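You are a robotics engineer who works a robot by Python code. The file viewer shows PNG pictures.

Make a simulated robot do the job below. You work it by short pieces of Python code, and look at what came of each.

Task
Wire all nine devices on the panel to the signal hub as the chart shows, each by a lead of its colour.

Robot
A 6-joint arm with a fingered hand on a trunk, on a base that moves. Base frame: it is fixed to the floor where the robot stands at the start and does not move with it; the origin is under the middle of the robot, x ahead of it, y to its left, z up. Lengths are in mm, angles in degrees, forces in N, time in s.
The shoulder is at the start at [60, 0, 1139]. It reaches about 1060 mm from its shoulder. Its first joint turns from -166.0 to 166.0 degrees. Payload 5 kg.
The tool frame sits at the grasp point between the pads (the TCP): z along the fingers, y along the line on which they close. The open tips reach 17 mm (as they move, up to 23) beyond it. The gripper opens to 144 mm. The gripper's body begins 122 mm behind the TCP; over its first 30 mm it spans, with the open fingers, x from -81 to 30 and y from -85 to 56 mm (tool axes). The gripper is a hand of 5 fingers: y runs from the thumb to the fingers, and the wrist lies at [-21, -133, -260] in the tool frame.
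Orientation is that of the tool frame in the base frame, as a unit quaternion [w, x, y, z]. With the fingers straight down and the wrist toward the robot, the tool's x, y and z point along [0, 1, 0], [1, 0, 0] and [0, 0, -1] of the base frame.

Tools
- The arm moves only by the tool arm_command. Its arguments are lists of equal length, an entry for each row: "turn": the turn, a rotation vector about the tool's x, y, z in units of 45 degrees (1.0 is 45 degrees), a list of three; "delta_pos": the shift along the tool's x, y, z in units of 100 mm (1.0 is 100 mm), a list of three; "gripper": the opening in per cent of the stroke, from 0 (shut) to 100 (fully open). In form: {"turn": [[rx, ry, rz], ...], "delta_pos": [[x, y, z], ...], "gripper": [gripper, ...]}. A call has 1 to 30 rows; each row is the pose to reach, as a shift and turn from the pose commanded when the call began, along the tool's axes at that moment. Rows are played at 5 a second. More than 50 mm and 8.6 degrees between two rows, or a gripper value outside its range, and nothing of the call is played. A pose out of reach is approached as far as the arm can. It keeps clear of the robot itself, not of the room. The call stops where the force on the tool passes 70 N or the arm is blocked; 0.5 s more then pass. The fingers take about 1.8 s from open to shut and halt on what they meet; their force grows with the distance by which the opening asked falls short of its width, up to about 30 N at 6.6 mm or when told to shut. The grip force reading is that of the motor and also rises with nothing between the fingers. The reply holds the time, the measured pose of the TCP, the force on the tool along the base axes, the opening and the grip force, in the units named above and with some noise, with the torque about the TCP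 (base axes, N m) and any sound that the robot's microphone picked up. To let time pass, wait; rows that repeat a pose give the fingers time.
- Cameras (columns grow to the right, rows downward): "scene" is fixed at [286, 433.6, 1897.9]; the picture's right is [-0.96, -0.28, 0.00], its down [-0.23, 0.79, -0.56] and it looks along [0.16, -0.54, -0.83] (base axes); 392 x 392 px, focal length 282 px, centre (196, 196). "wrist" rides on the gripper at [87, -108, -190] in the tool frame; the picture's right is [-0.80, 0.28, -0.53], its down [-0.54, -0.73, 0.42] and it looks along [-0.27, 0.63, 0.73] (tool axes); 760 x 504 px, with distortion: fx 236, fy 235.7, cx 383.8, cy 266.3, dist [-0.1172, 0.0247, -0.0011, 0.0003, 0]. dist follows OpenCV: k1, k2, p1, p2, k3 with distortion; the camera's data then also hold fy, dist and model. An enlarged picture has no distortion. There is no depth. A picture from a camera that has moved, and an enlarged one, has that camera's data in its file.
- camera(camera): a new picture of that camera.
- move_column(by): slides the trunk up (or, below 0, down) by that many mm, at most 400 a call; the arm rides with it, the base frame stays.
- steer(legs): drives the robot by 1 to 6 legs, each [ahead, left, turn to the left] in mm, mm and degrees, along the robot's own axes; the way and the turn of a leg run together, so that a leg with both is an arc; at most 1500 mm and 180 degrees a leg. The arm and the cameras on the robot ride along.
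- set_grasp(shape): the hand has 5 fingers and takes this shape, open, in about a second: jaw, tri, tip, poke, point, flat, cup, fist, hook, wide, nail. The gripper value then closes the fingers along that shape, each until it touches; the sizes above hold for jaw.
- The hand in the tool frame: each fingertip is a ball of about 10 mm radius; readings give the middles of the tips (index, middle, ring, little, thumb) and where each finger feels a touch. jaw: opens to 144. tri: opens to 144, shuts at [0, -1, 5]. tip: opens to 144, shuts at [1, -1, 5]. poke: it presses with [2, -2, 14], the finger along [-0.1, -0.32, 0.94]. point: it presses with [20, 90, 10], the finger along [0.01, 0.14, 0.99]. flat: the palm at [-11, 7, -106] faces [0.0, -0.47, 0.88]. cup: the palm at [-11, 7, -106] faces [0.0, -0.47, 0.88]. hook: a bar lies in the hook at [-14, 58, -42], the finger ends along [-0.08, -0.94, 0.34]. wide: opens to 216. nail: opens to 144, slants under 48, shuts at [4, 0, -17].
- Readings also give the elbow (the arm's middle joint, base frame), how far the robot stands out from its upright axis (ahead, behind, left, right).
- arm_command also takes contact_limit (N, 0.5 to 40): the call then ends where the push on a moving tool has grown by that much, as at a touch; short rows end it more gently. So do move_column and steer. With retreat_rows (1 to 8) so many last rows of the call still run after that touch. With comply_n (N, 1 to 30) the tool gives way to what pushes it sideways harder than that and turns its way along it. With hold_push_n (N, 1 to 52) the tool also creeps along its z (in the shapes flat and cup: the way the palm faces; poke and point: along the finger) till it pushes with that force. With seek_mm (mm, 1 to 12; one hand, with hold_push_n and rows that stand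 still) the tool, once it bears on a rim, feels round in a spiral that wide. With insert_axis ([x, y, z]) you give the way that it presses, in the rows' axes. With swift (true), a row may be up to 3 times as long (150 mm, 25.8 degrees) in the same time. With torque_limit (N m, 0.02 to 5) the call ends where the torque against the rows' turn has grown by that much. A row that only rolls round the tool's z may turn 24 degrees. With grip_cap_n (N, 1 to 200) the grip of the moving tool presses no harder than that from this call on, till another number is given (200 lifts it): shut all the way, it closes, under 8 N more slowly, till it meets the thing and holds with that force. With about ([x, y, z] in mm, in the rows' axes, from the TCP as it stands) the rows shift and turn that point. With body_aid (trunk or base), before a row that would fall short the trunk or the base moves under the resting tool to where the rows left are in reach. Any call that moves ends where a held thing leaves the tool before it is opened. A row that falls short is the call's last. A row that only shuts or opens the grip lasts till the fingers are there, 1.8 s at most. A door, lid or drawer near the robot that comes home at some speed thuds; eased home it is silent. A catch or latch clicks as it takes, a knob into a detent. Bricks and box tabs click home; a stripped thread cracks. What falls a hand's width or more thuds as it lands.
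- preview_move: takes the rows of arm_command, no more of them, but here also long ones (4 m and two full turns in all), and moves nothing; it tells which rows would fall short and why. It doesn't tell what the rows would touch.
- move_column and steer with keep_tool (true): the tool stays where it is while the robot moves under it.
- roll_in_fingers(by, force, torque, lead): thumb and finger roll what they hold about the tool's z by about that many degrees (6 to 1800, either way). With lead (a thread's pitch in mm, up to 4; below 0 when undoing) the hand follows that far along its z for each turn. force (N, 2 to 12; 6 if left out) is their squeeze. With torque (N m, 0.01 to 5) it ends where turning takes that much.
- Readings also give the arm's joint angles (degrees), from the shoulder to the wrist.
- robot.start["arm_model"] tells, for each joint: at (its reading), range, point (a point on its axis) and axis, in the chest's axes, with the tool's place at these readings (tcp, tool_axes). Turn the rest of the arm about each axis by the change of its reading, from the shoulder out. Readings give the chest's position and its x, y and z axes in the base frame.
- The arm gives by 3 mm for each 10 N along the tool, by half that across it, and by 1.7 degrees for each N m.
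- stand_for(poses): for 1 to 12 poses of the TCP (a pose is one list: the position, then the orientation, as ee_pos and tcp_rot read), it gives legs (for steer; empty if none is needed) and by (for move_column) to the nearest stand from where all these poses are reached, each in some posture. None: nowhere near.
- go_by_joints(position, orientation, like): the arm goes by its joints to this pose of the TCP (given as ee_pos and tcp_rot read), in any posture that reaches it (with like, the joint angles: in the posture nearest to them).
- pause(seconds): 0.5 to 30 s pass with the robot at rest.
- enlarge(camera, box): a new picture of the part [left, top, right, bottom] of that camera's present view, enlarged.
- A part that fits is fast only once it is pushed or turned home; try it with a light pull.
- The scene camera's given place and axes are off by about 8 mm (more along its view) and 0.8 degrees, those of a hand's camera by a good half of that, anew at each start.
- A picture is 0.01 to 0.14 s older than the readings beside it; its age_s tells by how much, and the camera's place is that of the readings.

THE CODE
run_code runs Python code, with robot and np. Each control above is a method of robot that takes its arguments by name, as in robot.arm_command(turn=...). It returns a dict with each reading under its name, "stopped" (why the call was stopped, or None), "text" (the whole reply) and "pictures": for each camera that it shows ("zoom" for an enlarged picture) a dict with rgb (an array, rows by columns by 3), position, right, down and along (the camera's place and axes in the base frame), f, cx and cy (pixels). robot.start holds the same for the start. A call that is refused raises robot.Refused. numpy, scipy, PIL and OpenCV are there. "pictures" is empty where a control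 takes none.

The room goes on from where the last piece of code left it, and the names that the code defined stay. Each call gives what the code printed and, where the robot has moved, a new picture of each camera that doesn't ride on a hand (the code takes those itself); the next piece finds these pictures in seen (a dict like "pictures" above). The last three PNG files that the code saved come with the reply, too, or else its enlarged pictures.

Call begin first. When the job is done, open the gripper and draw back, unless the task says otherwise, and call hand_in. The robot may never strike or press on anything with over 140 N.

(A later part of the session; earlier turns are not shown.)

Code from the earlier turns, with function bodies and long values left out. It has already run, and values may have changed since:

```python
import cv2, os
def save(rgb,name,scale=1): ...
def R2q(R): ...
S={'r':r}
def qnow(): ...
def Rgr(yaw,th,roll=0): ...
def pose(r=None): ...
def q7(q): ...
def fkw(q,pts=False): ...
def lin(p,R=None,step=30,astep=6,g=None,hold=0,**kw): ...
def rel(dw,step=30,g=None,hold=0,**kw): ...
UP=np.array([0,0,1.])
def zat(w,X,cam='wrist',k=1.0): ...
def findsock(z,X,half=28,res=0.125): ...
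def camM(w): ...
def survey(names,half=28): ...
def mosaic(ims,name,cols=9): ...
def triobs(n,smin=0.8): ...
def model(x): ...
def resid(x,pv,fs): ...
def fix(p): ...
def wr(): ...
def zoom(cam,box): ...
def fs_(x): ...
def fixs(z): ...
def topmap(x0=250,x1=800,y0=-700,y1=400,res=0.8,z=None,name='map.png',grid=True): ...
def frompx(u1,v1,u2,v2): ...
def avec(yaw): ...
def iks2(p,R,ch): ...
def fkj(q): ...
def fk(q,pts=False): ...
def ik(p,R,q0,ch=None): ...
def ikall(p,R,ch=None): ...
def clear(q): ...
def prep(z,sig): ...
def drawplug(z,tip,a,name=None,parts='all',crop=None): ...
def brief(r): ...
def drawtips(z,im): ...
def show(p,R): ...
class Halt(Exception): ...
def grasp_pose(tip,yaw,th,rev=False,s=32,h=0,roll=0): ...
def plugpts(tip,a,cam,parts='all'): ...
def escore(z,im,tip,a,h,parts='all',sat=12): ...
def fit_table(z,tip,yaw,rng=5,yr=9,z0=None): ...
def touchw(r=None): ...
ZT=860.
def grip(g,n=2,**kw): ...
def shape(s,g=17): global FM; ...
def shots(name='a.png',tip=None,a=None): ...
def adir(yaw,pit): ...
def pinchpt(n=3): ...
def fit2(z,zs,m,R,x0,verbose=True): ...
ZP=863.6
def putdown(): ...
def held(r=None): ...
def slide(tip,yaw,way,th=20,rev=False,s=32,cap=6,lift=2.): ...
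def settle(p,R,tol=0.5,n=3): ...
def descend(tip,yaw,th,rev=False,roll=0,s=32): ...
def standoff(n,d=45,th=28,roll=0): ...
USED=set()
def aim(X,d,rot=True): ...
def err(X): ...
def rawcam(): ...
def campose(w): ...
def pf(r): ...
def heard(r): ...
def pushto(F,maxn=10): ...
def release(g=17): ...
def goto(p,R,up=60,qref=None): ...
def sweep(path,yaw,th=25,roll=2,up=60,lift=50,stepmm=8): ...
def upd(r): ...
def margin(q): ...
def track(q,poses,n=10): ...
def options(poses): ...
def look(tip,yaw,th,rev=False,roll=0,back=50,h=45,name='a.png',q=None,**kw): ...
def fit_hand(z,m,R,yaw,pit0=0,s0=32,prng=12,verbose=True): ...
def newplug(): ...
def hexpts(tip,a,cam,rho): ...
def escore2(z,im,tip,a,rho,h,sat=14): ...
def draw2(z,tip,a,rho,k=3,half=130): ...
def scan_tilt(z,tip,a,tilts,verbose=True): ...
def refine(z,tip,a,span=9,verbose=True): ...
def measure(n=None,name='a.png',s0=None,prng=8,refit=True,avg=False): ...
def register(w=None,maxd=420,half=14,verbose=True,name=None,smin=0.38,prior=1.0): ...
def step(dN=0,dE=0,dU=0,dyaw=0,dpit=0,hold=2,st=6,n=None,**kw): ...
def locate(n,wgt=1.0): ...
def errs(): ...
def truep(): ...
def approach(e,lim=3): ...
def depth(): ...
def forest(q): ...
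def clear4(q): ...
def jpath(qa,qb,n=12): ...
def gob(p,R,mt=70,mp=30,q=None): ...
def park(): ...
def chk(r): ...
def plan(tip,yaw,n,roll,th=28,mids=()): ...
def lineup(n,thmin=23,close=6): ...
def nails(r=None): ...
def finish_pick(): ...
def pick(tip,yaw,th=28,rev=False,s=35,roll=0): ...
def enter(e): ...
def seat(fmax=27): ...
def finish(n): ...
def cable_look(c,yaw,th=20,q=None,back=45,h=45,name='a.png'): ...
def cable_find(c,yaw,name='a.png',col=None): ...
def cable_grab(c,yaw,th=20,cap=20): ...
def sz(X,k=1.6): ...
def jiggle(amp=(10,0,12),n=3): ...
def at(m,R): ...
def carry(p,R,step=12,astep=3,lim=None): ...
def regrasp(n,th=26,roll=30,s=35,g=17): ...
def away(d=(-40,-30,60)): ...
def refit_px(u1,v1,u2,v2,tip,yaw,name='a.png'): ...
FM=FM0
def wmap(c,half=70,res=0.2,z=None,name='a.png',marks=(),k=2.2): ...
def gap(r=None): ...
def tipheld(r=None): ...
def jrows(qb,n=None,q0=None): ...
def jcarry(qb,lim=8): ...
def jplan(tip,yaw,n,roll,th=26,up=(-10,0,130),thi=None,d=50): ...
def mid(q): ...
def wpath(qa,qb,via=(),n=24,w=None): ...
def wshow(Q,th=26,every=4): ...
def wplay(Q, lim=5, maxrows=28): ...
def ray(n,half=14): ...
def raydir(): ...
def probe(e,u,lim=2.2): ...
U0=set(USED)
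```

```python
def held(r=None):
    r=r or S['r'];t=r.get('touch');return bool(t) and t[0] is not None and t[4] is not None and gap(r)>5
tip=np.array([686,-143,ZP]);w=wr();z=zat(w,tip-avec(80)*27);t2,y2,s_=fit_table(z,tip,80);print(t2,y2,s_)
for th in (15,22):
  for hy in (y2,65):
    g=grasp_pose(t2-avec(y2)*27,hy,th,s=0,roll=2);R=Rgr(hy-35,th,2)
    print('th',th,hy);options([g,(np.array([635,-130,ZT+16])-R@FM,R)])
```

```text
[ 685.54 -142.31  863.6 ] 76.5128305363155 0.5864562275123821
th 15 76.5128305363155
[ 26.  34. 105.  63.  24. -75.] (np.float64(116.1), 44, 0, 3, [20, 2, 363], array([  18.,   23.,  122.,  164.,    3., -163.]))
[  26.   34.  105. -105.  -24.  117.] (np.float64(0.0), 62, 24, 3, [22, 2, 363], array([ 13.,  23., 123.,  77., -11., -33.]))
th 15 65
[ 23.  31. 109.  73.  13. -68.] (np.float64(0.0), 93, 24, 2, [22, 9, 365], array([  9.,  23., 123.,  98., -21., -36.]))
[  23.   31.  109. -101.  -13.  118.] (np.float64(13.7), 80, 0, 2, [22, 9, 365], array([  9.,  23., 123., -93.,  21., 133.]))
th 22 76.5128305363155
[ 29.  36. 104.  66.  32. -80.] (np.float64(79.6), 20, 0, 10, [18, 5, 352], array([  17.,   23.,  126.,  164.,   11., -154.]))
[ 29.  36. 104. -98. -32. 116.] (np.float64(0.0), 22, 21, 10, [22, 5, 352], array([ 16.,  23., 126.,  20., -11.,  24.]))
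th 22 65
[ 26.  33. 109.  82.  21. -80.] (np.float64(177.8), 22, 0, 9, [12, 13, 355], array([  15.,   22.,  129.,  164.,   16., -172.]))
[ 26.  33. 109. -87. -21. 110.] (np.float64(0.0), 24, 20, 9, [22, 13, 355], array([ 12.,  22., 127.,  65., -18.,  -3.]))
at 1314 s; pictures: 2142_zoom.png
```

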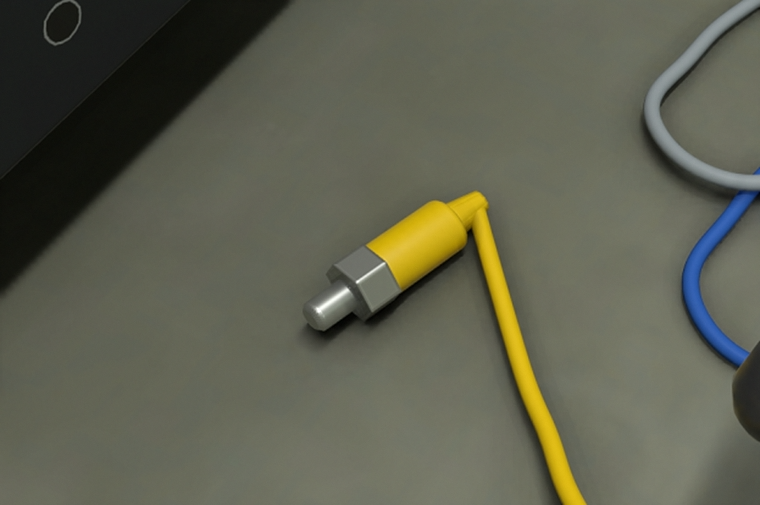

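```python
c=t2-avec(y2)*29;hy=55;th=20
g=grasp_pose(c,hy,th,s=0,roll=2,h=3)
R2=Rgr(0,th,2);e2=(np.array([635,-150,ZT+16])-R2@FM,R2)
print(qnow())
for qa in ikall(*g):
    for qb in ikall(*e2):
        print(np.round(qa),np.round(qb),clear4(qa))
        if np.abs(qa-qb).max()<130: wshow(wpath(qa,qb,n=12),th,2)
```

```text
[  3.2   5.2 138.  -90.3  34.  148.6]
[ 23.  30. 113. 100.  10. -83.] [  3.  27. 118. 120. -42. -15.] (24, 14, 356, 98)
[ 23  30 113 100  10 -83] [ 679 -171  874] yaw 54 pitch 0 roll 2 (24, 14, 356, 98) 34
[ 20  28 115 103   2 -72] [ 671 -167  874] yaw 45 pitch 0 roll 4 (24, 28, 365, 88) 32
[ 17  27 116 106  -7 -60] [ 664 -164  875] yaw 35 pitch 0 roll 5 (24, 43, 378, 79) 31
[ 14  26 117 110 -16 -49] [ 657 -160  875] yaw 26 pitch -1 roll 6 (24, 60, 394, 71) 30
[ 11  26 118 113 -25 -38] [ 650 -157  875] yaw 17 pitch -1 roll 5 (25, 77, 413, 64) 29
[  7  26 118 116 -33 -26] [ 642 -153  876] yaw 8 pitch -1 roll 4 (25, 73, 421, 57) 29
[  3  27 118 120 -42 -15] [ 635 -150  876] yaw 0 pitch 0 roll 2 (26, 70, 430, 50) 29
min [ 24  14 356  50] 28.758197379575606
[ 23.  30. 113. 100.  10. -83.] [  3.  27. 118. -82.  42. 143.] (24, 14, 356, 98)
[ 23.  30. 113. -75. -10. 102.] [  3.  27. 118. 120. -42. -15.] (24, 14, 356, 98)
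[ 23.  30. 113. -75. -10. 102.] [  3.  27. 118. -82.  42. 143.] (24, 14, 356, 98)
[ 23  30 113 -75 -10 102] [ 679 -171  874] yaw 54 pitch 0 roll 2 (24, 14, 356, 98) 34
[ 20  28 115 -76  -1 109] [ 671 -167  874] yaw 45 pitch 0 roll 4 (24, 28, 365, 88) 32
[ 17  27 116 -77   7 116] [ 664 -164  875] yaw 36 pitch -1 roll 5 (24, 43, 378, 79) 31
[ 14  26 117 -79  16 123] [ 657 -160  875] yaw 26 pitch -1 roll 6 (24, 59, 394, 71) 30
[ 11  26 118 -80  25 130] [ 650 -157  875] yaw 17 pitch -1 roll 5 (25, 76, 412, 63) 29
[  7  26 118 -81  33 137] [ 642 -153  876] yaw 8 pitch -1 roll 4 (25, 73, 422, 57) 29
[  3  27 118 -82  42 143] [ 635 -150  876] yaw 0 pitch 0 roll 2 (26, 70, 430, 50) 29
min [ 24  14 356  50] 28.645009048059563
at 1314 s; pictures: none, as the robot has not moved
```

```python
qg=np.array([23,30,113,-75,-10,102.]);qup=ik(g[0]+np.array([-5,0,45]),g[1],qg)[0];print(qup)
Q=wpath(qnow(),qup,n=12);wshow(Q,th,3)
grip(15);wplay(Q,lim=5)
w=wr();z=zat(w,t2-avec(y2)*27);t3,y3,s_=fit_table(z,t2,y2);print(t3,y3,s_)
if s_>0.5: t2,y2=t3,y3
c=t2-avec(y2)*29
r=descend(c,hy,th,roll=2,s=0);r=grip(0,5,grip_cap_n=7);brief(r);print(gap(),qnow())
save(zat(wr(),c,k=1.6)['rgb'],'a.png')
```

```text
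[  23.29   24.45  113.65 -106.65  -10.71  134.13]
[  3   5 138 -90  34 149] [ 562 -118  947] yaw 10 pitch 5 roll 1 (97, 169, 465, 87) 9
[  9   9 134 -94  23 145] [ 590 -131  940] yaw 20 pitch 3 roll 2 (90, 135, 441, 79) 13
[ 15  13 129 -98  12 141] [ 618 -144  933] yaw 30 pitch 2 roll 2 (83, 98, 409, 80) 18
[  20   18  122 -103    0  138] [ 646 -157  926] yaw 42 pitch 1 roll 2 (76, 58, 381, 89) 25
[  23   24  114 -107  -11  134] [ 674 -171  919] yaw 55 pitch 0 roll 1 (69, 19, 356, 105) 33
min [ 69  19 356  78] 9.0
q [  23.4   24.5  113.5 -108.5  -10.9  136. ]
[ 684.85 -142.7   863.6 ] 76.4308869280948 0.4529151809611019
STOPPED: stopped in row 12: the force on the tool changed by as much as was asked; the commanded po
tips above table 14.2 xy err [3.   0.21] touch [[-7.3, 21.8, 17.2], None, None, None, None] [[697.8, -185.5, 859.1], None] [-0.1, -0.9, 0.6]
{'ee_pos': [679.6, -173.1, 878.1], 'contact_force': [-0.2, 0.7, 0.2], 'mean force': [0.11, -0.06, 0.74], 'gripper_width': 9.1, 'gripper_force': 6.9, 'touch': [[-0.1, 5.8, 7.6], None, None, None, [0.8, -8.4, 8.0]]} tips [2.5, 12.9, 5.5] [0.5, -16.0, 3.3] []
9.052538615411905 [ 22.6  30.3 112.7 -73.9  -9.4 101.2]
at 1329 s; pictures: scene, a.png
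```

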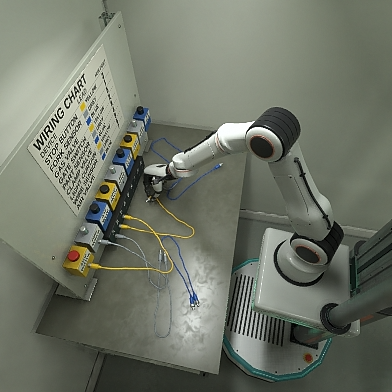

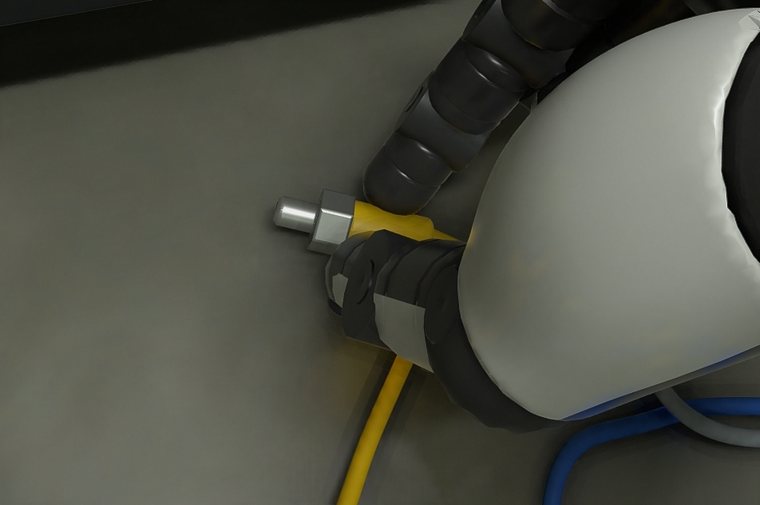

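```python
rel([0,0,2],step=1);m=mid(qnow());R2=Rgr(-15,th,2)
qb=ik(np.array([630,-140,m[2]])-R2@FM,R2,np.array([3,27,118,-82,42,143.]))[0];print(qb)
Q=wpath(qnow(),qb,n=20)
try: wplay(Q,lim=6)
except Halt as ex: print(ex)
brief(S['r'])
grip(15);chk(rel([0,0,30],step=10));chk(rel([-50,0,15],step=15,hold=2))
w=wmap(np.array([630,-140.]),90,0.26,k=3)
```

```text
[ -0.9   30.23 112.44 -73.28  55.22 143.58]
STOPPED: stopped in row 10: the force on the tool changed by as much as was asked; the commanded po
stopped in row 10: the force on the tool changed by as much as was asked; the commanded pose now lies on the row's line, as far along as the tool got
{'ee_pos': [659.3, -160.3, 884.0], 'contact_force': [1.0, -0.8, 3.8], 'mean force': None, 'gripper_width': 5.1, 'gripper_force': 4.9, 'touch': [[0.0, 1.4, 9.5], None, None, None, [-0.6, -3.9, 8.9]]} tips [2.2, 7.3, 3.7] [-0.1, -9.2, 2.7] []
at 1337 s; pictures: scene, a.png
```

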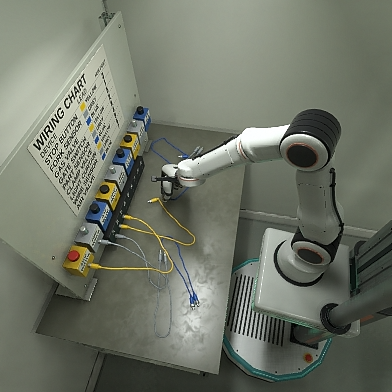

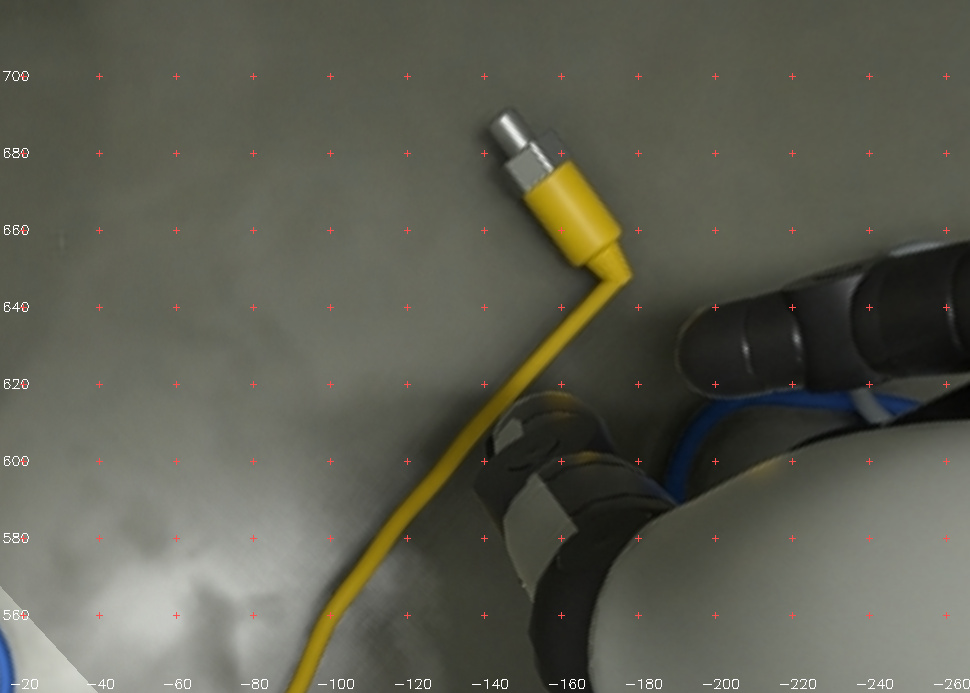

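```python
chk(rel([0,0,25],step=15));shape('nail')
tip=np.array([690,-144,ZP]);yaw=37
o=jplan(tip,yaw,'gate',0,up=(-30,0,90),thi=24);print(qnow())
```

```text
from [ 18.  30. 122.  15. -19.  37.] (np.float64(0.0), 2, 19, 8) to [-12.  11. 115. 140. -59. -23.] (np.float64(0.0), 1, 21, 59, [181, 13, 551]) dq 121 clear [ 90  10 384  93]
     [[631, -166, 961, 36], [677, -151, 1005, 33], [705, -141, 1041, 28], [713, -129, 1065, 21], [705, -111, 1074, 14], [682, -79, 1067, 8], [646, -29, 1051, 4]]
from [ 18.  30. 122.  15. -19.  37.] (np.float64(0.0), 2, 19, 8) to [-12.  11. 115. -71.  59. 125.] (np.float64(0.0), 1, 33, 59, [181, 13, 551]) dq 100 clear [ 85  65 384  24]
     [[631, -166, 961, 36], [636, -98, 960, 38], [629, -51, 959, 36], [620, -26, 962, 31], [617, -20, 975, 24], [626, -24, 1003, 14], [646, -29, 1051, 4]]
[ 15.5  12.1 124.5 -55.4  18.2  96.3]
at 1341 s; pictures: scene
```

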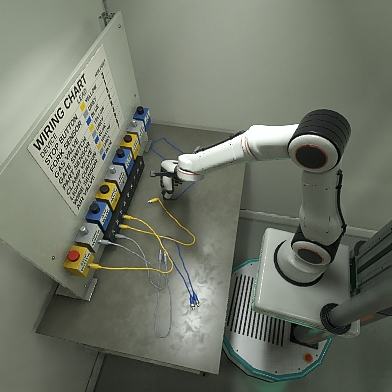

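```python
def wgo(p,R,qseed,via=(),lim=6,show_=False,minclear=(12,8,30,10)):
    qb,e=ik(p,R,qseed)
    if e>0.5: raise Halt('wgo: no ik')
    Q=wpath(qnow(),qb,via,n=16);c=np.min([clear4(q) for q in Q],0);mg=min(margin(q) for q in Q)
    if show_ or (c<np.minimum(minclear,np.array(clear4(Q[0]))-1)).any() or mg<1.5: wshow(Q,26,2)
    if (c<np.minimum(minclear,np.array(clear4(Q[0]))-1)).any() or mg<1.5: raise Halt('wgo: not clear')
    return wplay(Q,lim)
def fitplug(tip,yaw,name='a.png',**kw):
    upd(robot.pause(seconds=0.5));w=wr();z=zat(w,tip-avec(yaw)*27);t2,y2,s_=fit_table(z,tip,yaw,**kw);print('fit',tip,round(yaw,1),'->',t2,round(y2,1),round(s_,2),qnow())
    im=drawplug(z,t2,avec(y2));z2=zat(w,t2-avec(y2)*35,k=2.2)
    save(np.hstack([cv2.resize(im,(760,505),interpolation=cv2.INTER_AREA),cv2.resize(z2['rgb'],(760,505))]),name);S['score']=s_
    return t2,y2
qg=o[0][0];g=grasp_pose(tip,yaw,26,s=36)
wgo(g[0]+UP*45-avec(yaw)*30,g[1],qg)
t2,y2=fitplug(tip,yaw)
```

```text
q [ 21.5  22.3 125.5   7.8 -13.9  39. ]
fit [ 690.  -144.   863.6] 37 -> [ 688.63 -143.49  863.6 ] 36.3 0.63 [ 21.6  22.3 125.5   7.8 -13.9  39. ]
at 1345 s; pictures: scene, a.png
```

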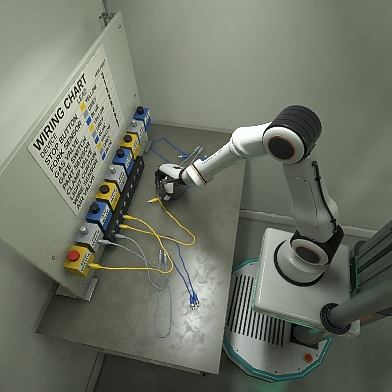

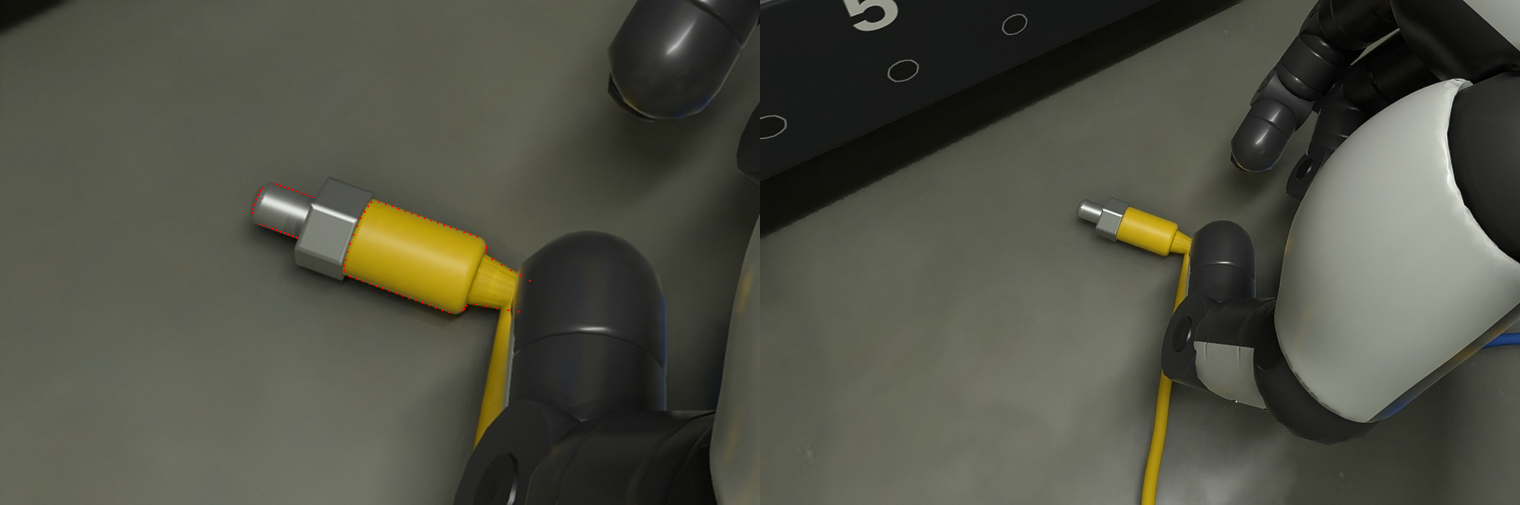

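```python
pick(t2,y2,26,s=34)
g=grasp_pose(t2,y2,26,s=36);p,R=pose();carry(g[0]+np.array([-15,0,45]),R,step=8,lim=4);brief(S['r'])
so=standoff('gate',50,24,0)
wgo(*so,o[1][2],via=[(615,-140,990),(610,-80,1050)],lim=4,show_=True);brief(S['r'])
e=lineup('gate',thmin=13)
save(sz(np.array([600,-30,960.]),2.4),'b.png')
```

```text
STOPPED: stopped in row 13: the force on the tool changed by as much as was asked; the commanded po
tips above table 11.6 xy err [1.38 0.92] touch [None, None, None, None, [-3.4, -19.0, -6.5]] [None, [650.3, -148.2, 859.2]] [-0.9, -1.0, 1.4]
down 11.3 1.88 [None, None, None, None, [-2.7, -22.1, -7.0]]
{'ee_pos': [666.4, -159.9, 854.9], 'contact_force': [-1.0, 0.4, 2.8], 'mean force': [-0.96, 0.02, 3.63], 'gripper_width': 8.9, 'gripper_force': 5.9, 'touch': [[3.8, 4.7, -14.1], None, None, None, [0.6, -12.0, -13.4]]} tips [4.9, 12.4, -15.8] [3.2, -16.7, -18.1] []
{'ee_pos': [664.9, -160.2, 863.2], 'contact_force': [0.0, -0.3, 0.2], 'mean force': [-0.07, -0.15, -0.3], 'gripper_width': 5.8, 'gripper_force': 13.3, 'touch': [[3.9, 6.4, -14.2], None, None, None, [3.3, -8.4, -15.0]]} tips [5.1, 12.9, -16.1] [4.2, -16.2, -17.4] []
{'ee_pos': [648.9, -160.8, 898.7], 'contact_force': [0.3, -0.3, -0.2], 'mean force': None, 'gripper_width': 5.8, 'gripper_force': 13.2, 'touch': [[4.3, 7.0, -14.5], None, None, None, [3.0, -8.1, -15.0]]} tips [5.1, 12.9, -16.1] [4.2, -16.2, -17.4] []
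[ 18  22 126  21 -15  30] [ 647 -163  915] yaw 36 pitch 0 roll 0 (45, 65, 387, 74) 21
[ 19  18 126  10  -6  41] [ 636 -155  941] yaw 32 pitch 2 roll 5 (69, 78, 393, 78) 21
[ 19  13 126  -2   3  53] [ 625 -147  966] yaw 29 pitch 3 roll 10 (93, 90, 402, 91) 21
[ 18   9 126 -13  13  65] [ 615 -138  992] yaw 25 pitch 2 roll 14 (118, 102, 415, 108) 21
[ 14   6 124 -25  22  77] [ 613 -118 1012] yaw 21 pitch 0 roll 15 (138, 104, 440, 112) 23
[  9   4 123 -37  31  89] [ 611  -97 1033] yaw 17 pitch -1 roll 14 (158, 107, 468, 118) 24
[  2   3 122 -48  41 101] [ 612  -77 1050] yaw 13 pitch -3 roll 11 (177, 108, 495, 125) 25
[ -5   7 118 -60  50 113] [ 629  -53 1051] yaw 8 pitch -4 roll 6 (178, 91, 523, 116) 29
[-12  11 115 -71  59 125] [ 646  -29 1051] yaw 4 pitch -1 roll 0 (181, 74, 551, 93) 32
min [ 45  65 387  74] 20.783469490361796
q [-11.7  11.4 115.  -70.9  59.3 125.3]
{'ee_pos': [648.0, -27.1, 1035.5], 'contact_force': [0.5, 0.5, -0.7], 'mean force': None, 'gripper_width': 5.9, 'gripper_force': 13.7, 'touch': [[3.9, 4.9, -13.5], None, None, None, [3.0, -8.0, -15.0]]} tips [4.8, 11.2, -16.0] [4.2, -16.2, -17.4] []
tilt scan -7:0.44 -4:0.46 -1:0.49 1:0.51 4:0.51 7:0.47 9:0.44
tip tool [32.   -2.8   1.78] lean 22.0 skew -3.5 s 32.7 grip 5.9 13.8
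register ['gas', 'gate', 'part', 'clamp', 'light'] shift [ 0.91 -0.48 -0.15] sd [0.39 0.15 0.3 ] res 0.08
tip-socket (in,right,up,yaw,pitch) [-52.62  -3.04   2.44  -3.28   1.99]
register ['gas', 'gate', 'part'] shift [ 1.   -0.4  -0.25] sd [0.38 0.3  0.34] res 0.05
rel change [-0.56  1.23  0.41]
tip-socket (in,right,up,yaw,pitch) [-27.78   0.66  -0.18  -0.58   1.05]
tilt scan -8:0.48 -5:0.49 -3:0.53 0:0.55 3:0.54 5:0.50 8:0.46
tip tool [31.71 -2.02  1.81] lean 22.0 skew -1.9 s 32.3 grip 5.5 13.3
tip-socket (in,right,up,yaw,pitch) [-6.3   0.79 -0.12  0.98  1.14]
lean 23.2 (178, 25, 550)
at 1378 s; pictures: scene, a.png, b.png
```

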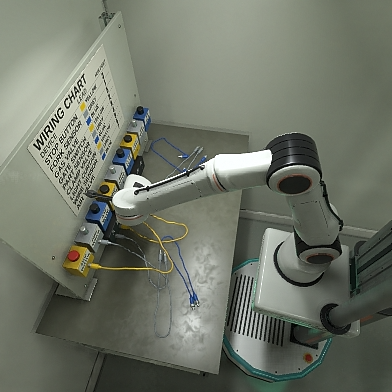

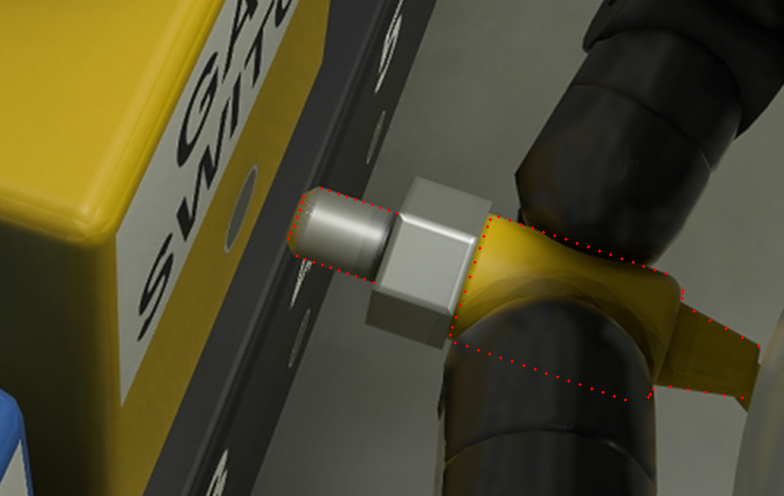

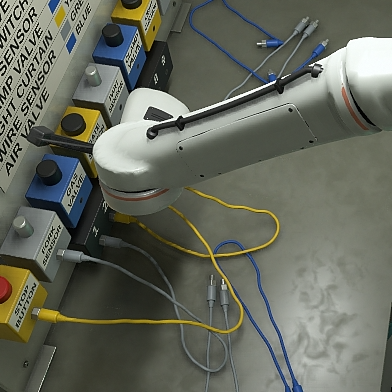

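```python
d=probe(e,0.7)
if d>2.4 and pf(S['r'])[0]<2.5: finish('gate')
```

```text
STOPPED: stopped in row 14: the force on the tool changed by as much as was asked; the commanded po
depth 1.1 force [ 2.41  2.73 -1.11] 5.3 30.0
at 1383 s; pictures: scene, b.png
```

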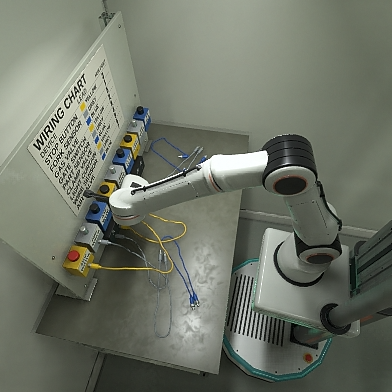

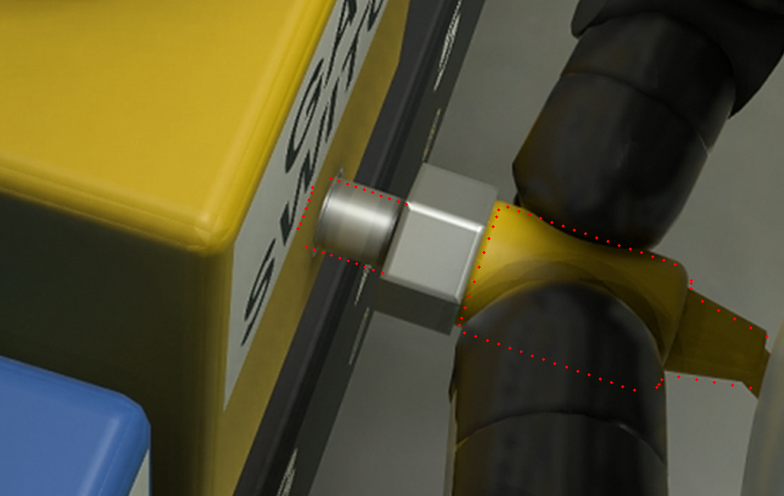

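```python
S['d0']+=1.5
finish('gate')
```

```text
4.2:4(-1,-0) 6.0:5(-1,-0) 8.2:10(-0,0) 9.2:11(0,0) 11.2:9(1,1) 11.7:9(-0,-0)['heard: snap'] 13.1:14(-0,1) 13.4:16(1,1) 15.1:18(-0,3) 15.2:19(0,0) 14.8:23(-1,0)
pull [-5.92  2.55 -0.52] depth 12.6 re-pushed 14.4 rest 13.5
done gate {1, 2, 3, 'fork', 'stop', 'gate'}
at 1417 s; pictures: scene, b.png
```

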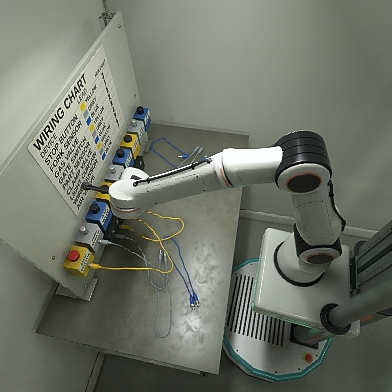

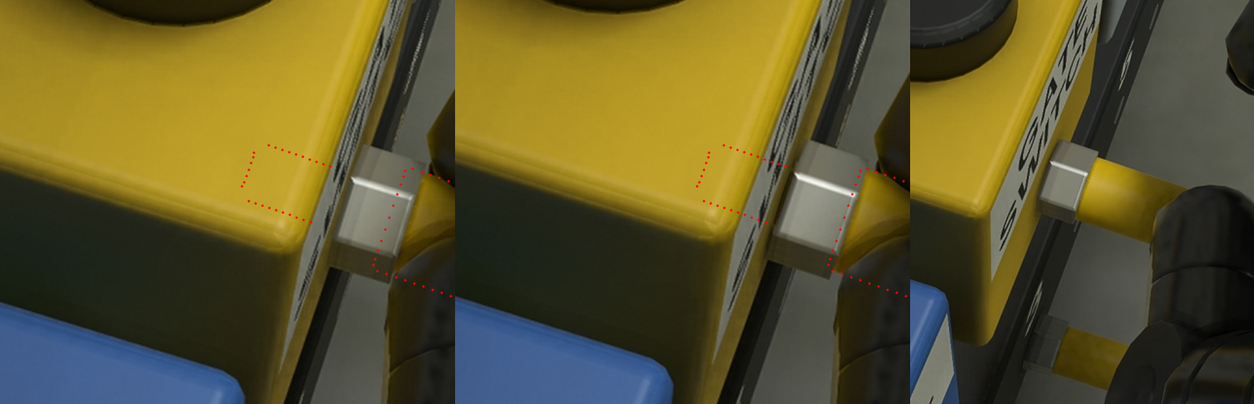

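```python
away((-50,0,70));topmap(250,800,-620,400,0.8)
```

```text
at 1426 s; pictures: scene, map.png
```

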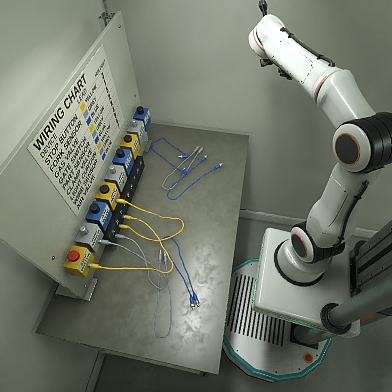

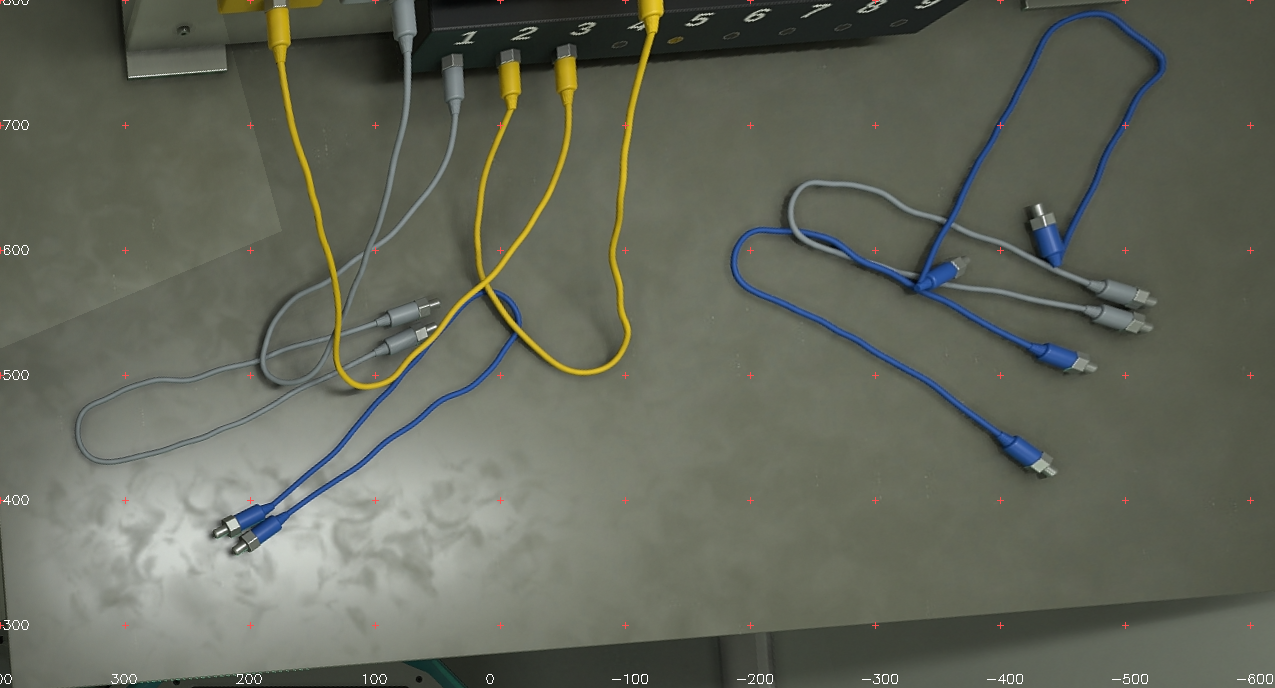

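```python
print(S['r']['stands out'],S['r']['robot x, y, heading'])
print([ (j.get('range')) for j in robot.start['arm_model']['joints']] if 'joints' in robot.start['arm_model'] else robot.start['arm_model'])
tipA,yawA=frompx(233,551,288,516);print(tipA,yawA)
g=grasp_pose(tipA,yawA,26,s=36)
for d in ([0,0,0],[0,0,150],[0,0,250],[0,0,330],[100,0,0],[150,0,0]):
    print(d,[np.round(q).tolist() for q in ikall(g[0]+np.array(d),g[1])])
print(robot.stand_for(poses=[list(map(float,g[0]))+R2q(g[1])]))
```

```text
[389.0, 319.0, 319.0, 608.0] [-2.1, -0.8, -0.1]
{'at': [114.25, 12.26, 0.0, 84.02, -8.83, 122.94, -155.95], 'range': [[-164.0, 164.0], [-84.0, 118.0], [0.0, 0.0], [2.0, 147.0], [-164.0, 164.0], [-164.0, 164.0], [-172.0, 172.0]], 'point': [[60.8, 0.8, -171.4], [60.9, 1.0, 0.2], [51.8, -19.5, 103.9], [14.7, -102.1, 337.7], [-40.7, -225.0, 362.4], [-154.6, -477.8, 332.1], [-112.5, -477.9, 276.2]], 'axis': [[-0.0008, -0.0009, -1.0], [0.9117, -0.4108, -0.0004], [0.0, 0.0, 0.0], [0.9117, -0.4108, -0.0004], [-0.4084, -0.9064, -0.1083], [0.5818, -0.7917, -0.1866], [0.6013, -0.0016, -0.799]], 'slides': [False, False, False, False, False, False, False], 'tcp': [-21.4, -457.0, 71.8], 'tool_axes': [[0.0012, 1.0, -0.0011], [1.0, -0.0012, -0.0007], [-0.0007, -0.0011, -1.0]]}
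[358.7  214.38 863.6 ] 122.47119229084849
[0, 0, 0] []
[0, 0, 150] []
[0, 0, 250] [[-1.0, -24.0, 141.0, 35.0, 61.0, -68.0], [-1.0, -24.0, 141.0, -112.0, -61.0, 145.0]]
[0, 0, 330] [[-1.0, -28.0, 132.0, 25.0, 71.0, -60.0], [-1.0, -28.0, 132.0, -115.0, -71.0, 160.0]]
[100, 0, 0] [[-1.0, 25.0, 133.0, -76.0, -44.0, 83.0], [-1.0, 25.0, 133.0, 81.0, 44.0, -120.0]]
[150, 0, 0] [[-0.0, 29.0, 124.0, -81.0, -44.0, 90.0], [-0.0, 29.0, 124.0, 76.0, 44.0, -113.0]]
{'stopped': None, 'text': 'legs: [[-75.0, 0.0, 0.0]]\nby: 0.0', 'legs': [[-75.0, 0.0, 0.0]], 'by': 0.0, 'pictures': {}}
at 1426 s; pictures: scene
```

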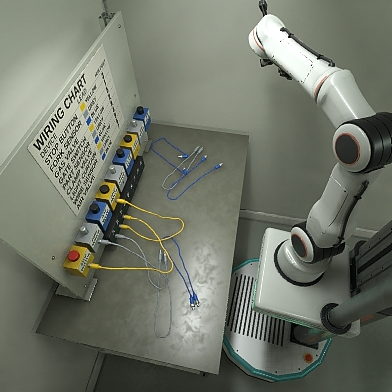

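```python
for dx in (90,120):
    print('back',dx)
    for n,roll in [(4,45),(5,30),(7,30),(9,30),('gas',0),('part',0),('clamp',0),('light',0),('wire',0),('air',0)]:
        p,R=standoff(n,-14,25,roll);print(n,[np.round(q).astype(int).tolist() for q in ikall(p+np.array([dx,0,0]),R)])
```

```text
back 90
4 [[12, 43, 80, 4, 47, 67], [12, 43, 80, -152, -47, -89]]
5 [[10, 42, 81, -18, 41, 84]]
7 [[17, 46, 74, -14, 44, 73]]
9 [[24, 52, 63, -11, 50, 62]]
gas [[-17, 35, 80, 150, -71, -25], [-17, 35, 80, -69, 71, 115]]
part [[-2, 33, 84, 145, -57, -39], [-2, 33, 84, -66, 57, 110]]
clamp [[6, 35, 81, 144, -52, -48], [6, 35, 81, -63, 52, 105]]
light [[13, 38, 76, 147, -48, -58], [13, 38, 76, -58, 48, 97]]
wire [[20, 43, 67, 152, -46, -69], [20, 43, 67, -52, 46, 87]]
air [[26, 51, 54, 160, -47, -81], [26, 51, 54, -45, 47, 74]]
back 120
4 [[11, 48, 72, 1, 51, 68], [11, 48, 72, -152, -51, -85]]
5 [[9, 46, 73, -18, 45, 83]]
7 [[16, 51, 65, -15, 49, 72]]
9 [[23, 58, 53, -14, 55, 62]]
gas [[-16, 40, 72, 152, -73, -28], [-16, 40, 72, -68, 73, 112]]
part [[-1, 38, 76, 147, -59, -42], [-1, 38, 76, -65, 60, 106]]
clamp [[6, 40, 73, 147, -54, -50], [6, 40, 73, -61, 54, 101]]
light [[13, 43, 67, 150, -51, -60], [13, 43, 67, -57, 51, 93]]
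wire [[19, 49, 57, 155, -50, -71], [19, 49, 57, -51, 50, 83]]
air [[25, 59, 40, -44, 53, 69]]
at 1426 s; pictures: none, as the robot has not moved
```

```python
r=upd(robot.steer(legs=[[-100,0,0]]));print(r['robot x, y, heading'],r['chest position'],r['chest axes'])
print(pose()[0],fkw(qnow())[0])
r=gob(np.array([470,-200,1080.]),Rgr(5,35));print(qnow())
for i in range(2):
    upd(robot.pause(seconds=0.5));loc=register(prior=3,maxd=520,name='a.png')
print(S['off'])
```

```text
[-94.1, -1.2, 0.2] [-97.5, -0.5, 1139.7] [[1.0, -0.0001, 0.0], [0.0001, 1.0, 0.0006], [0.0, -0.0006, 1.0]]
[ 187.6 -583.4 1302.1] [ 187.86 -582.26 1303.28]
[ 13.5  -8.3 135.1 -79.2  31.3 134.4]
register ['part', 'clamp', 'light', 'wire', 4, 5, 6, 7, 8, 9] shift [ 1.24 -1.33 -1.12] sd [0.27 0.31 0.23] res 0.1
register ['part', 'clamp', 'light', 'wire', 4, 5, 6, 7, 8, 9] shift [ 1.21 -1.28 -1.12] sd [0.27 0.31 0.23] res 0.09
[ 0.73 -0.41 -0.32]
at 1431 s; pictures: scene, a.png
```

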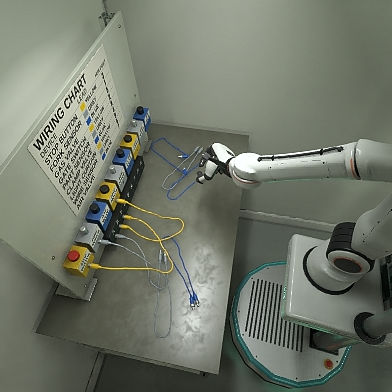

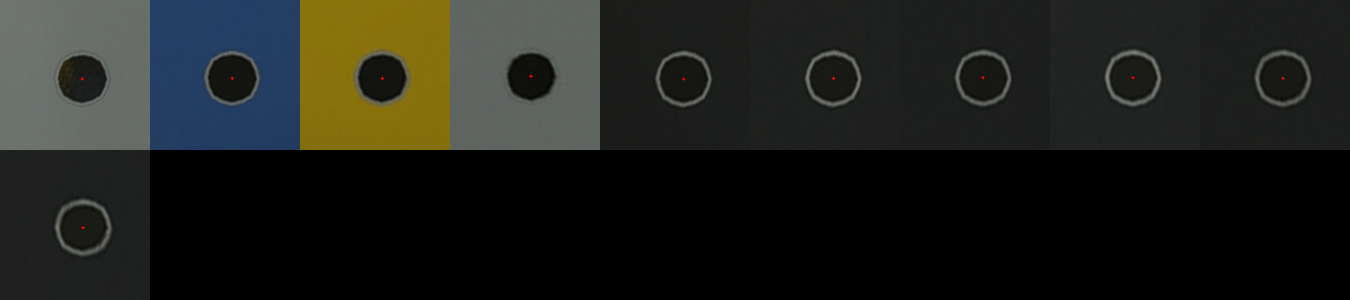

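```python
shape('tip',0)
R=Rgr(35,22,2);pg=np.array([425,135,ZT+13])-R@FM
print([(np.round(q).tolist(),clear4(q)) for q in ikall(pg,R)],[(np.round(q).tolist()) for q in ikall(np.array([345,70,ZT+13])-R@FM,R)])
r=gob(pg+np.array([-45,-35,90]),R);print(qnow())
w=wmap(np.array([420,150.]),100,0.28,k=3)
```

```text
[([-30.0, 15.0, 140.0, 100.0, -38.0, 5.0], (23, 265, 669, 112)), ([-30.0, 15.0, 140.0, -100.0, 38.0, 165.0], (23, 265, 669, 112))] []
no way found
[ 14.   -8.5 135.1 -78.2  30.6 133.3]
at 1438 s; pictures: scene, a.png
```

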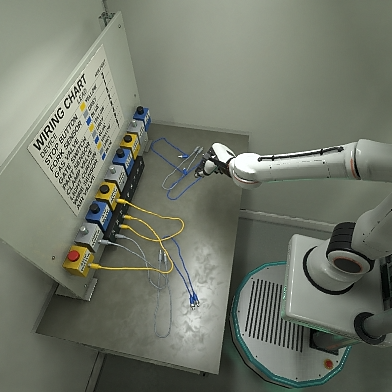

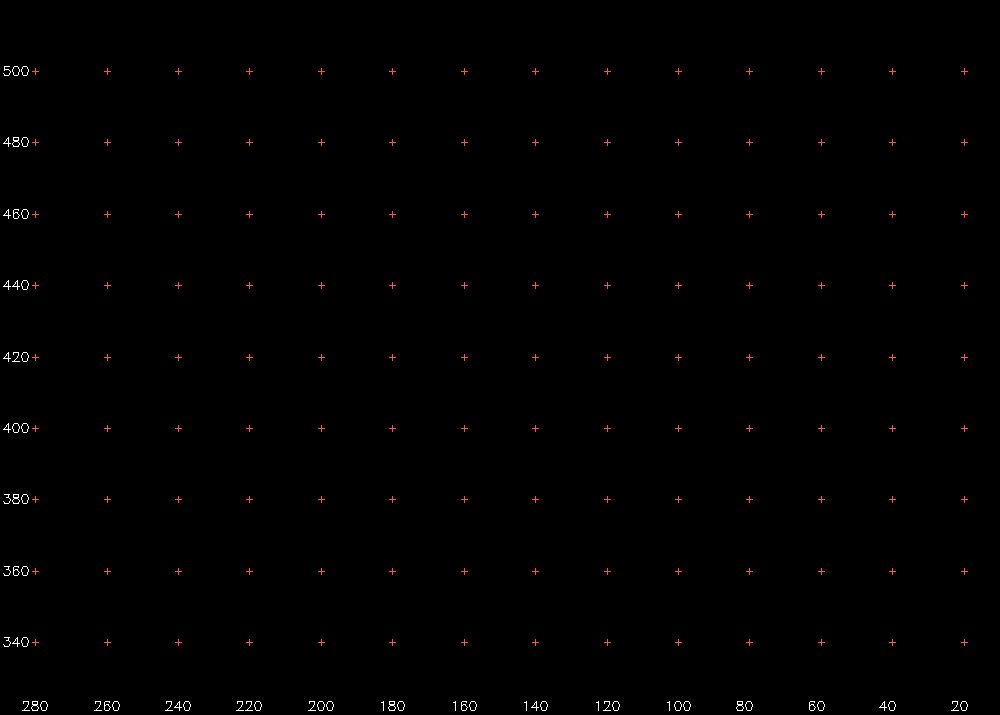

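```python
r=upd(robot.steer(legs=[[-130,0,0]]));print(r['robot x, y, heading'])
print([(np.round(q).tolist(),clear4(q)) for q in ikall(pg,R)],[(np.round(q).tolist()) for q in ikall(np.array([345,70,ZT+13])-R@FM,R)])
r=gob(pg+np.array([-45,-35,90]),R);print(qnow())
if r: w=wmap(np.array([420,150.]),100,0.28,k=3)
```

```text
[-230.7, 3.4, -0.2]
[([-22.0, 27.0, 119.0, 107.0, -34.0, -14.0], (23, 265, 682, 112)), ([-22.0, 27.0, 119.0, -91.0, 34.0, 149.0], (23, 265, 683, 112))] [[-17.0, 17.0, 137.0, 88.0, -32.0, 1.0], [-17.0, 17.0, 137.0, -108.0, 32.0, 165.0]]
[-19.5   9.4 128.1 -77.6  35.7 130.8]
at 1443 s; pictures: scene, a.png
```

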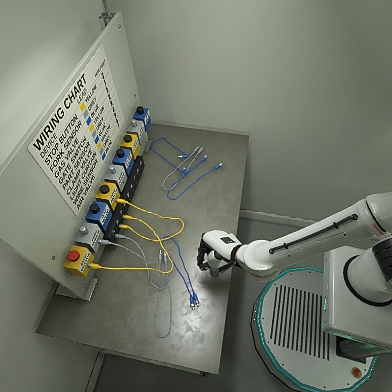

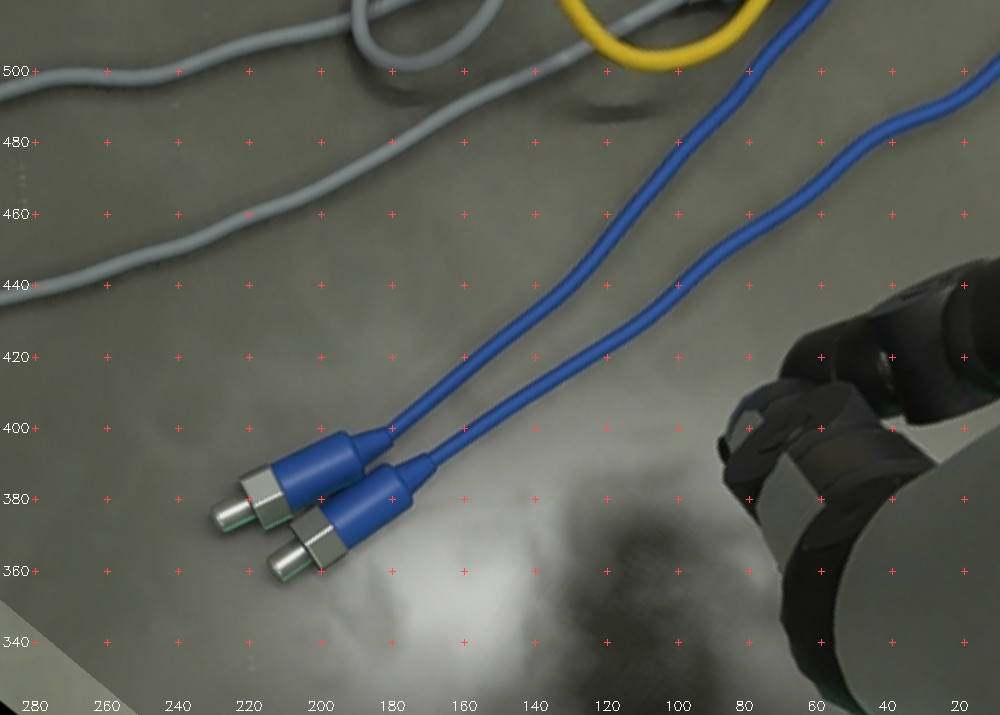

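```python
def sweep2(path,yaw,th=22,roll=2,lift=45,stepmm=8,lim=6):
    R=Rgr(yaw,th,roll);P_=[np.array([x,y,ZT+13])-R@FM for x,y in path]
    wgo(P_[0]+UP*35,R,qnow(),via=[(*((mid(qnow())[:2]+np.array(path[0]))/2),max(mid(qnow())[2],ZT+70))],lim=5)
    t=track(qnow(),[(pose()[0],R)]+[(p,R) for p in P_]);print(t)
    if t[0]>0.5 or t[4][1]<6: raise Halt('bad sweep')
    r=lin(P_[0]+UP*12,R,step=8,contact_limit=4,hold=1)
    if not r['stopped']:
        settle(P_[0]+UP*12,R,0.8,2);r=lin(P_[0]-UP*5,R,step=1.7,contact_limit=3)
    h=(pose()[0]+R@FM)[2]-ZT;print('down at',round(h,1),r.get('touch'))
    if h>17.5: rel([0,0,40]);raise Halt('landed on something')
    r=rel([0,0,0.7])
    for a,b in zip(P_[:-1],P_[1:]):
        r=rel(b-a,step=stepmm,contact_limit=lim);print(r['ee_pos'],r['contact_force'])
        if r['stopped']: break
    d=(P_[-2]-P_[-1]);d/=np.linalg.norm(d)
    chk(rel(d*6+UP*3,step=4));chk(rel([0,0,lift],step=15))
sweep2([(452,100),(412,138),(340,105)],42)
chk(rel([-20,-40,30],step=15,hold=2))
w=wmap(np.array([400,150.]),100,0.28,k=3)
```

```text
q [-13.7  23.2 118.4 -87.6  24.5 137. ]
(np.float64(0.0), 2, 5, 25, [23, 233, 653], array([ -19.,   16.,  137., -113.,   29.,  167.]))
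STOPPED: stopped in row 10: the force on the tool changed by as much as was asked; the commanded po
down at 14.0 None
[409.7, 136.9, 878.9] [-0.5, -0.3, 0.4]
[337.7, 102.2, 878.7] [1.0, 0.5, 0.7]
at 1463 s; pictures: scene, a.png
```

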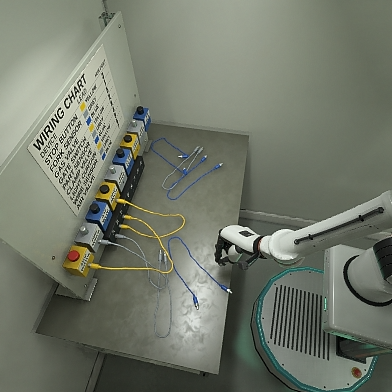

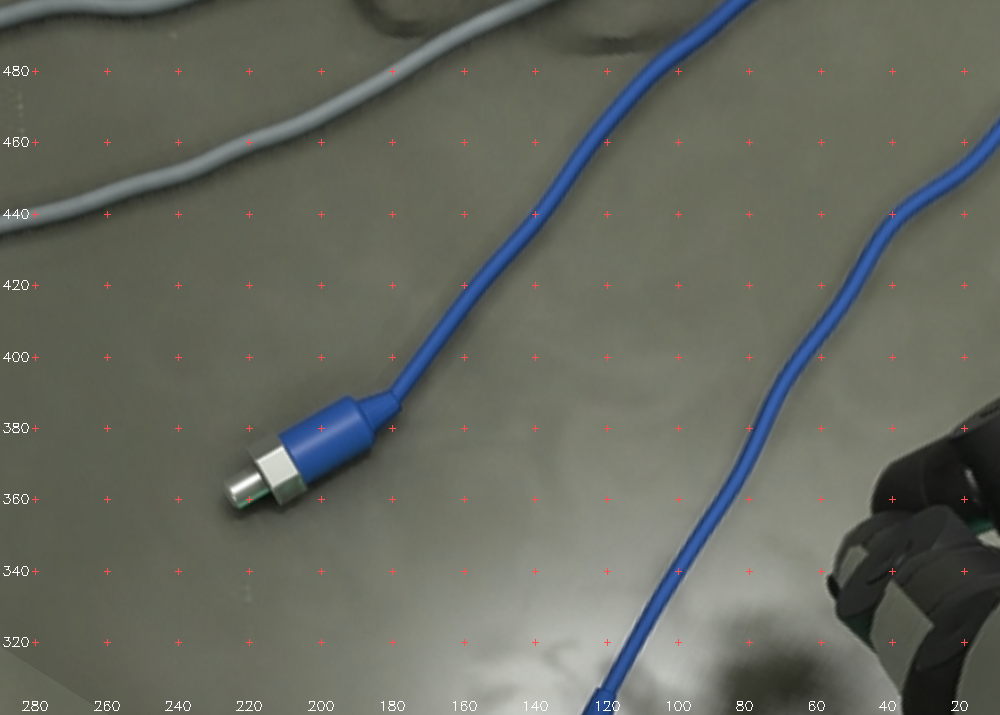

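```python
w=wr();save(w['rgb'],'a.png');topmap(200,650,-200,400,0.55)
```

```text
at 1463 s; pictures: a.png, map.png
```

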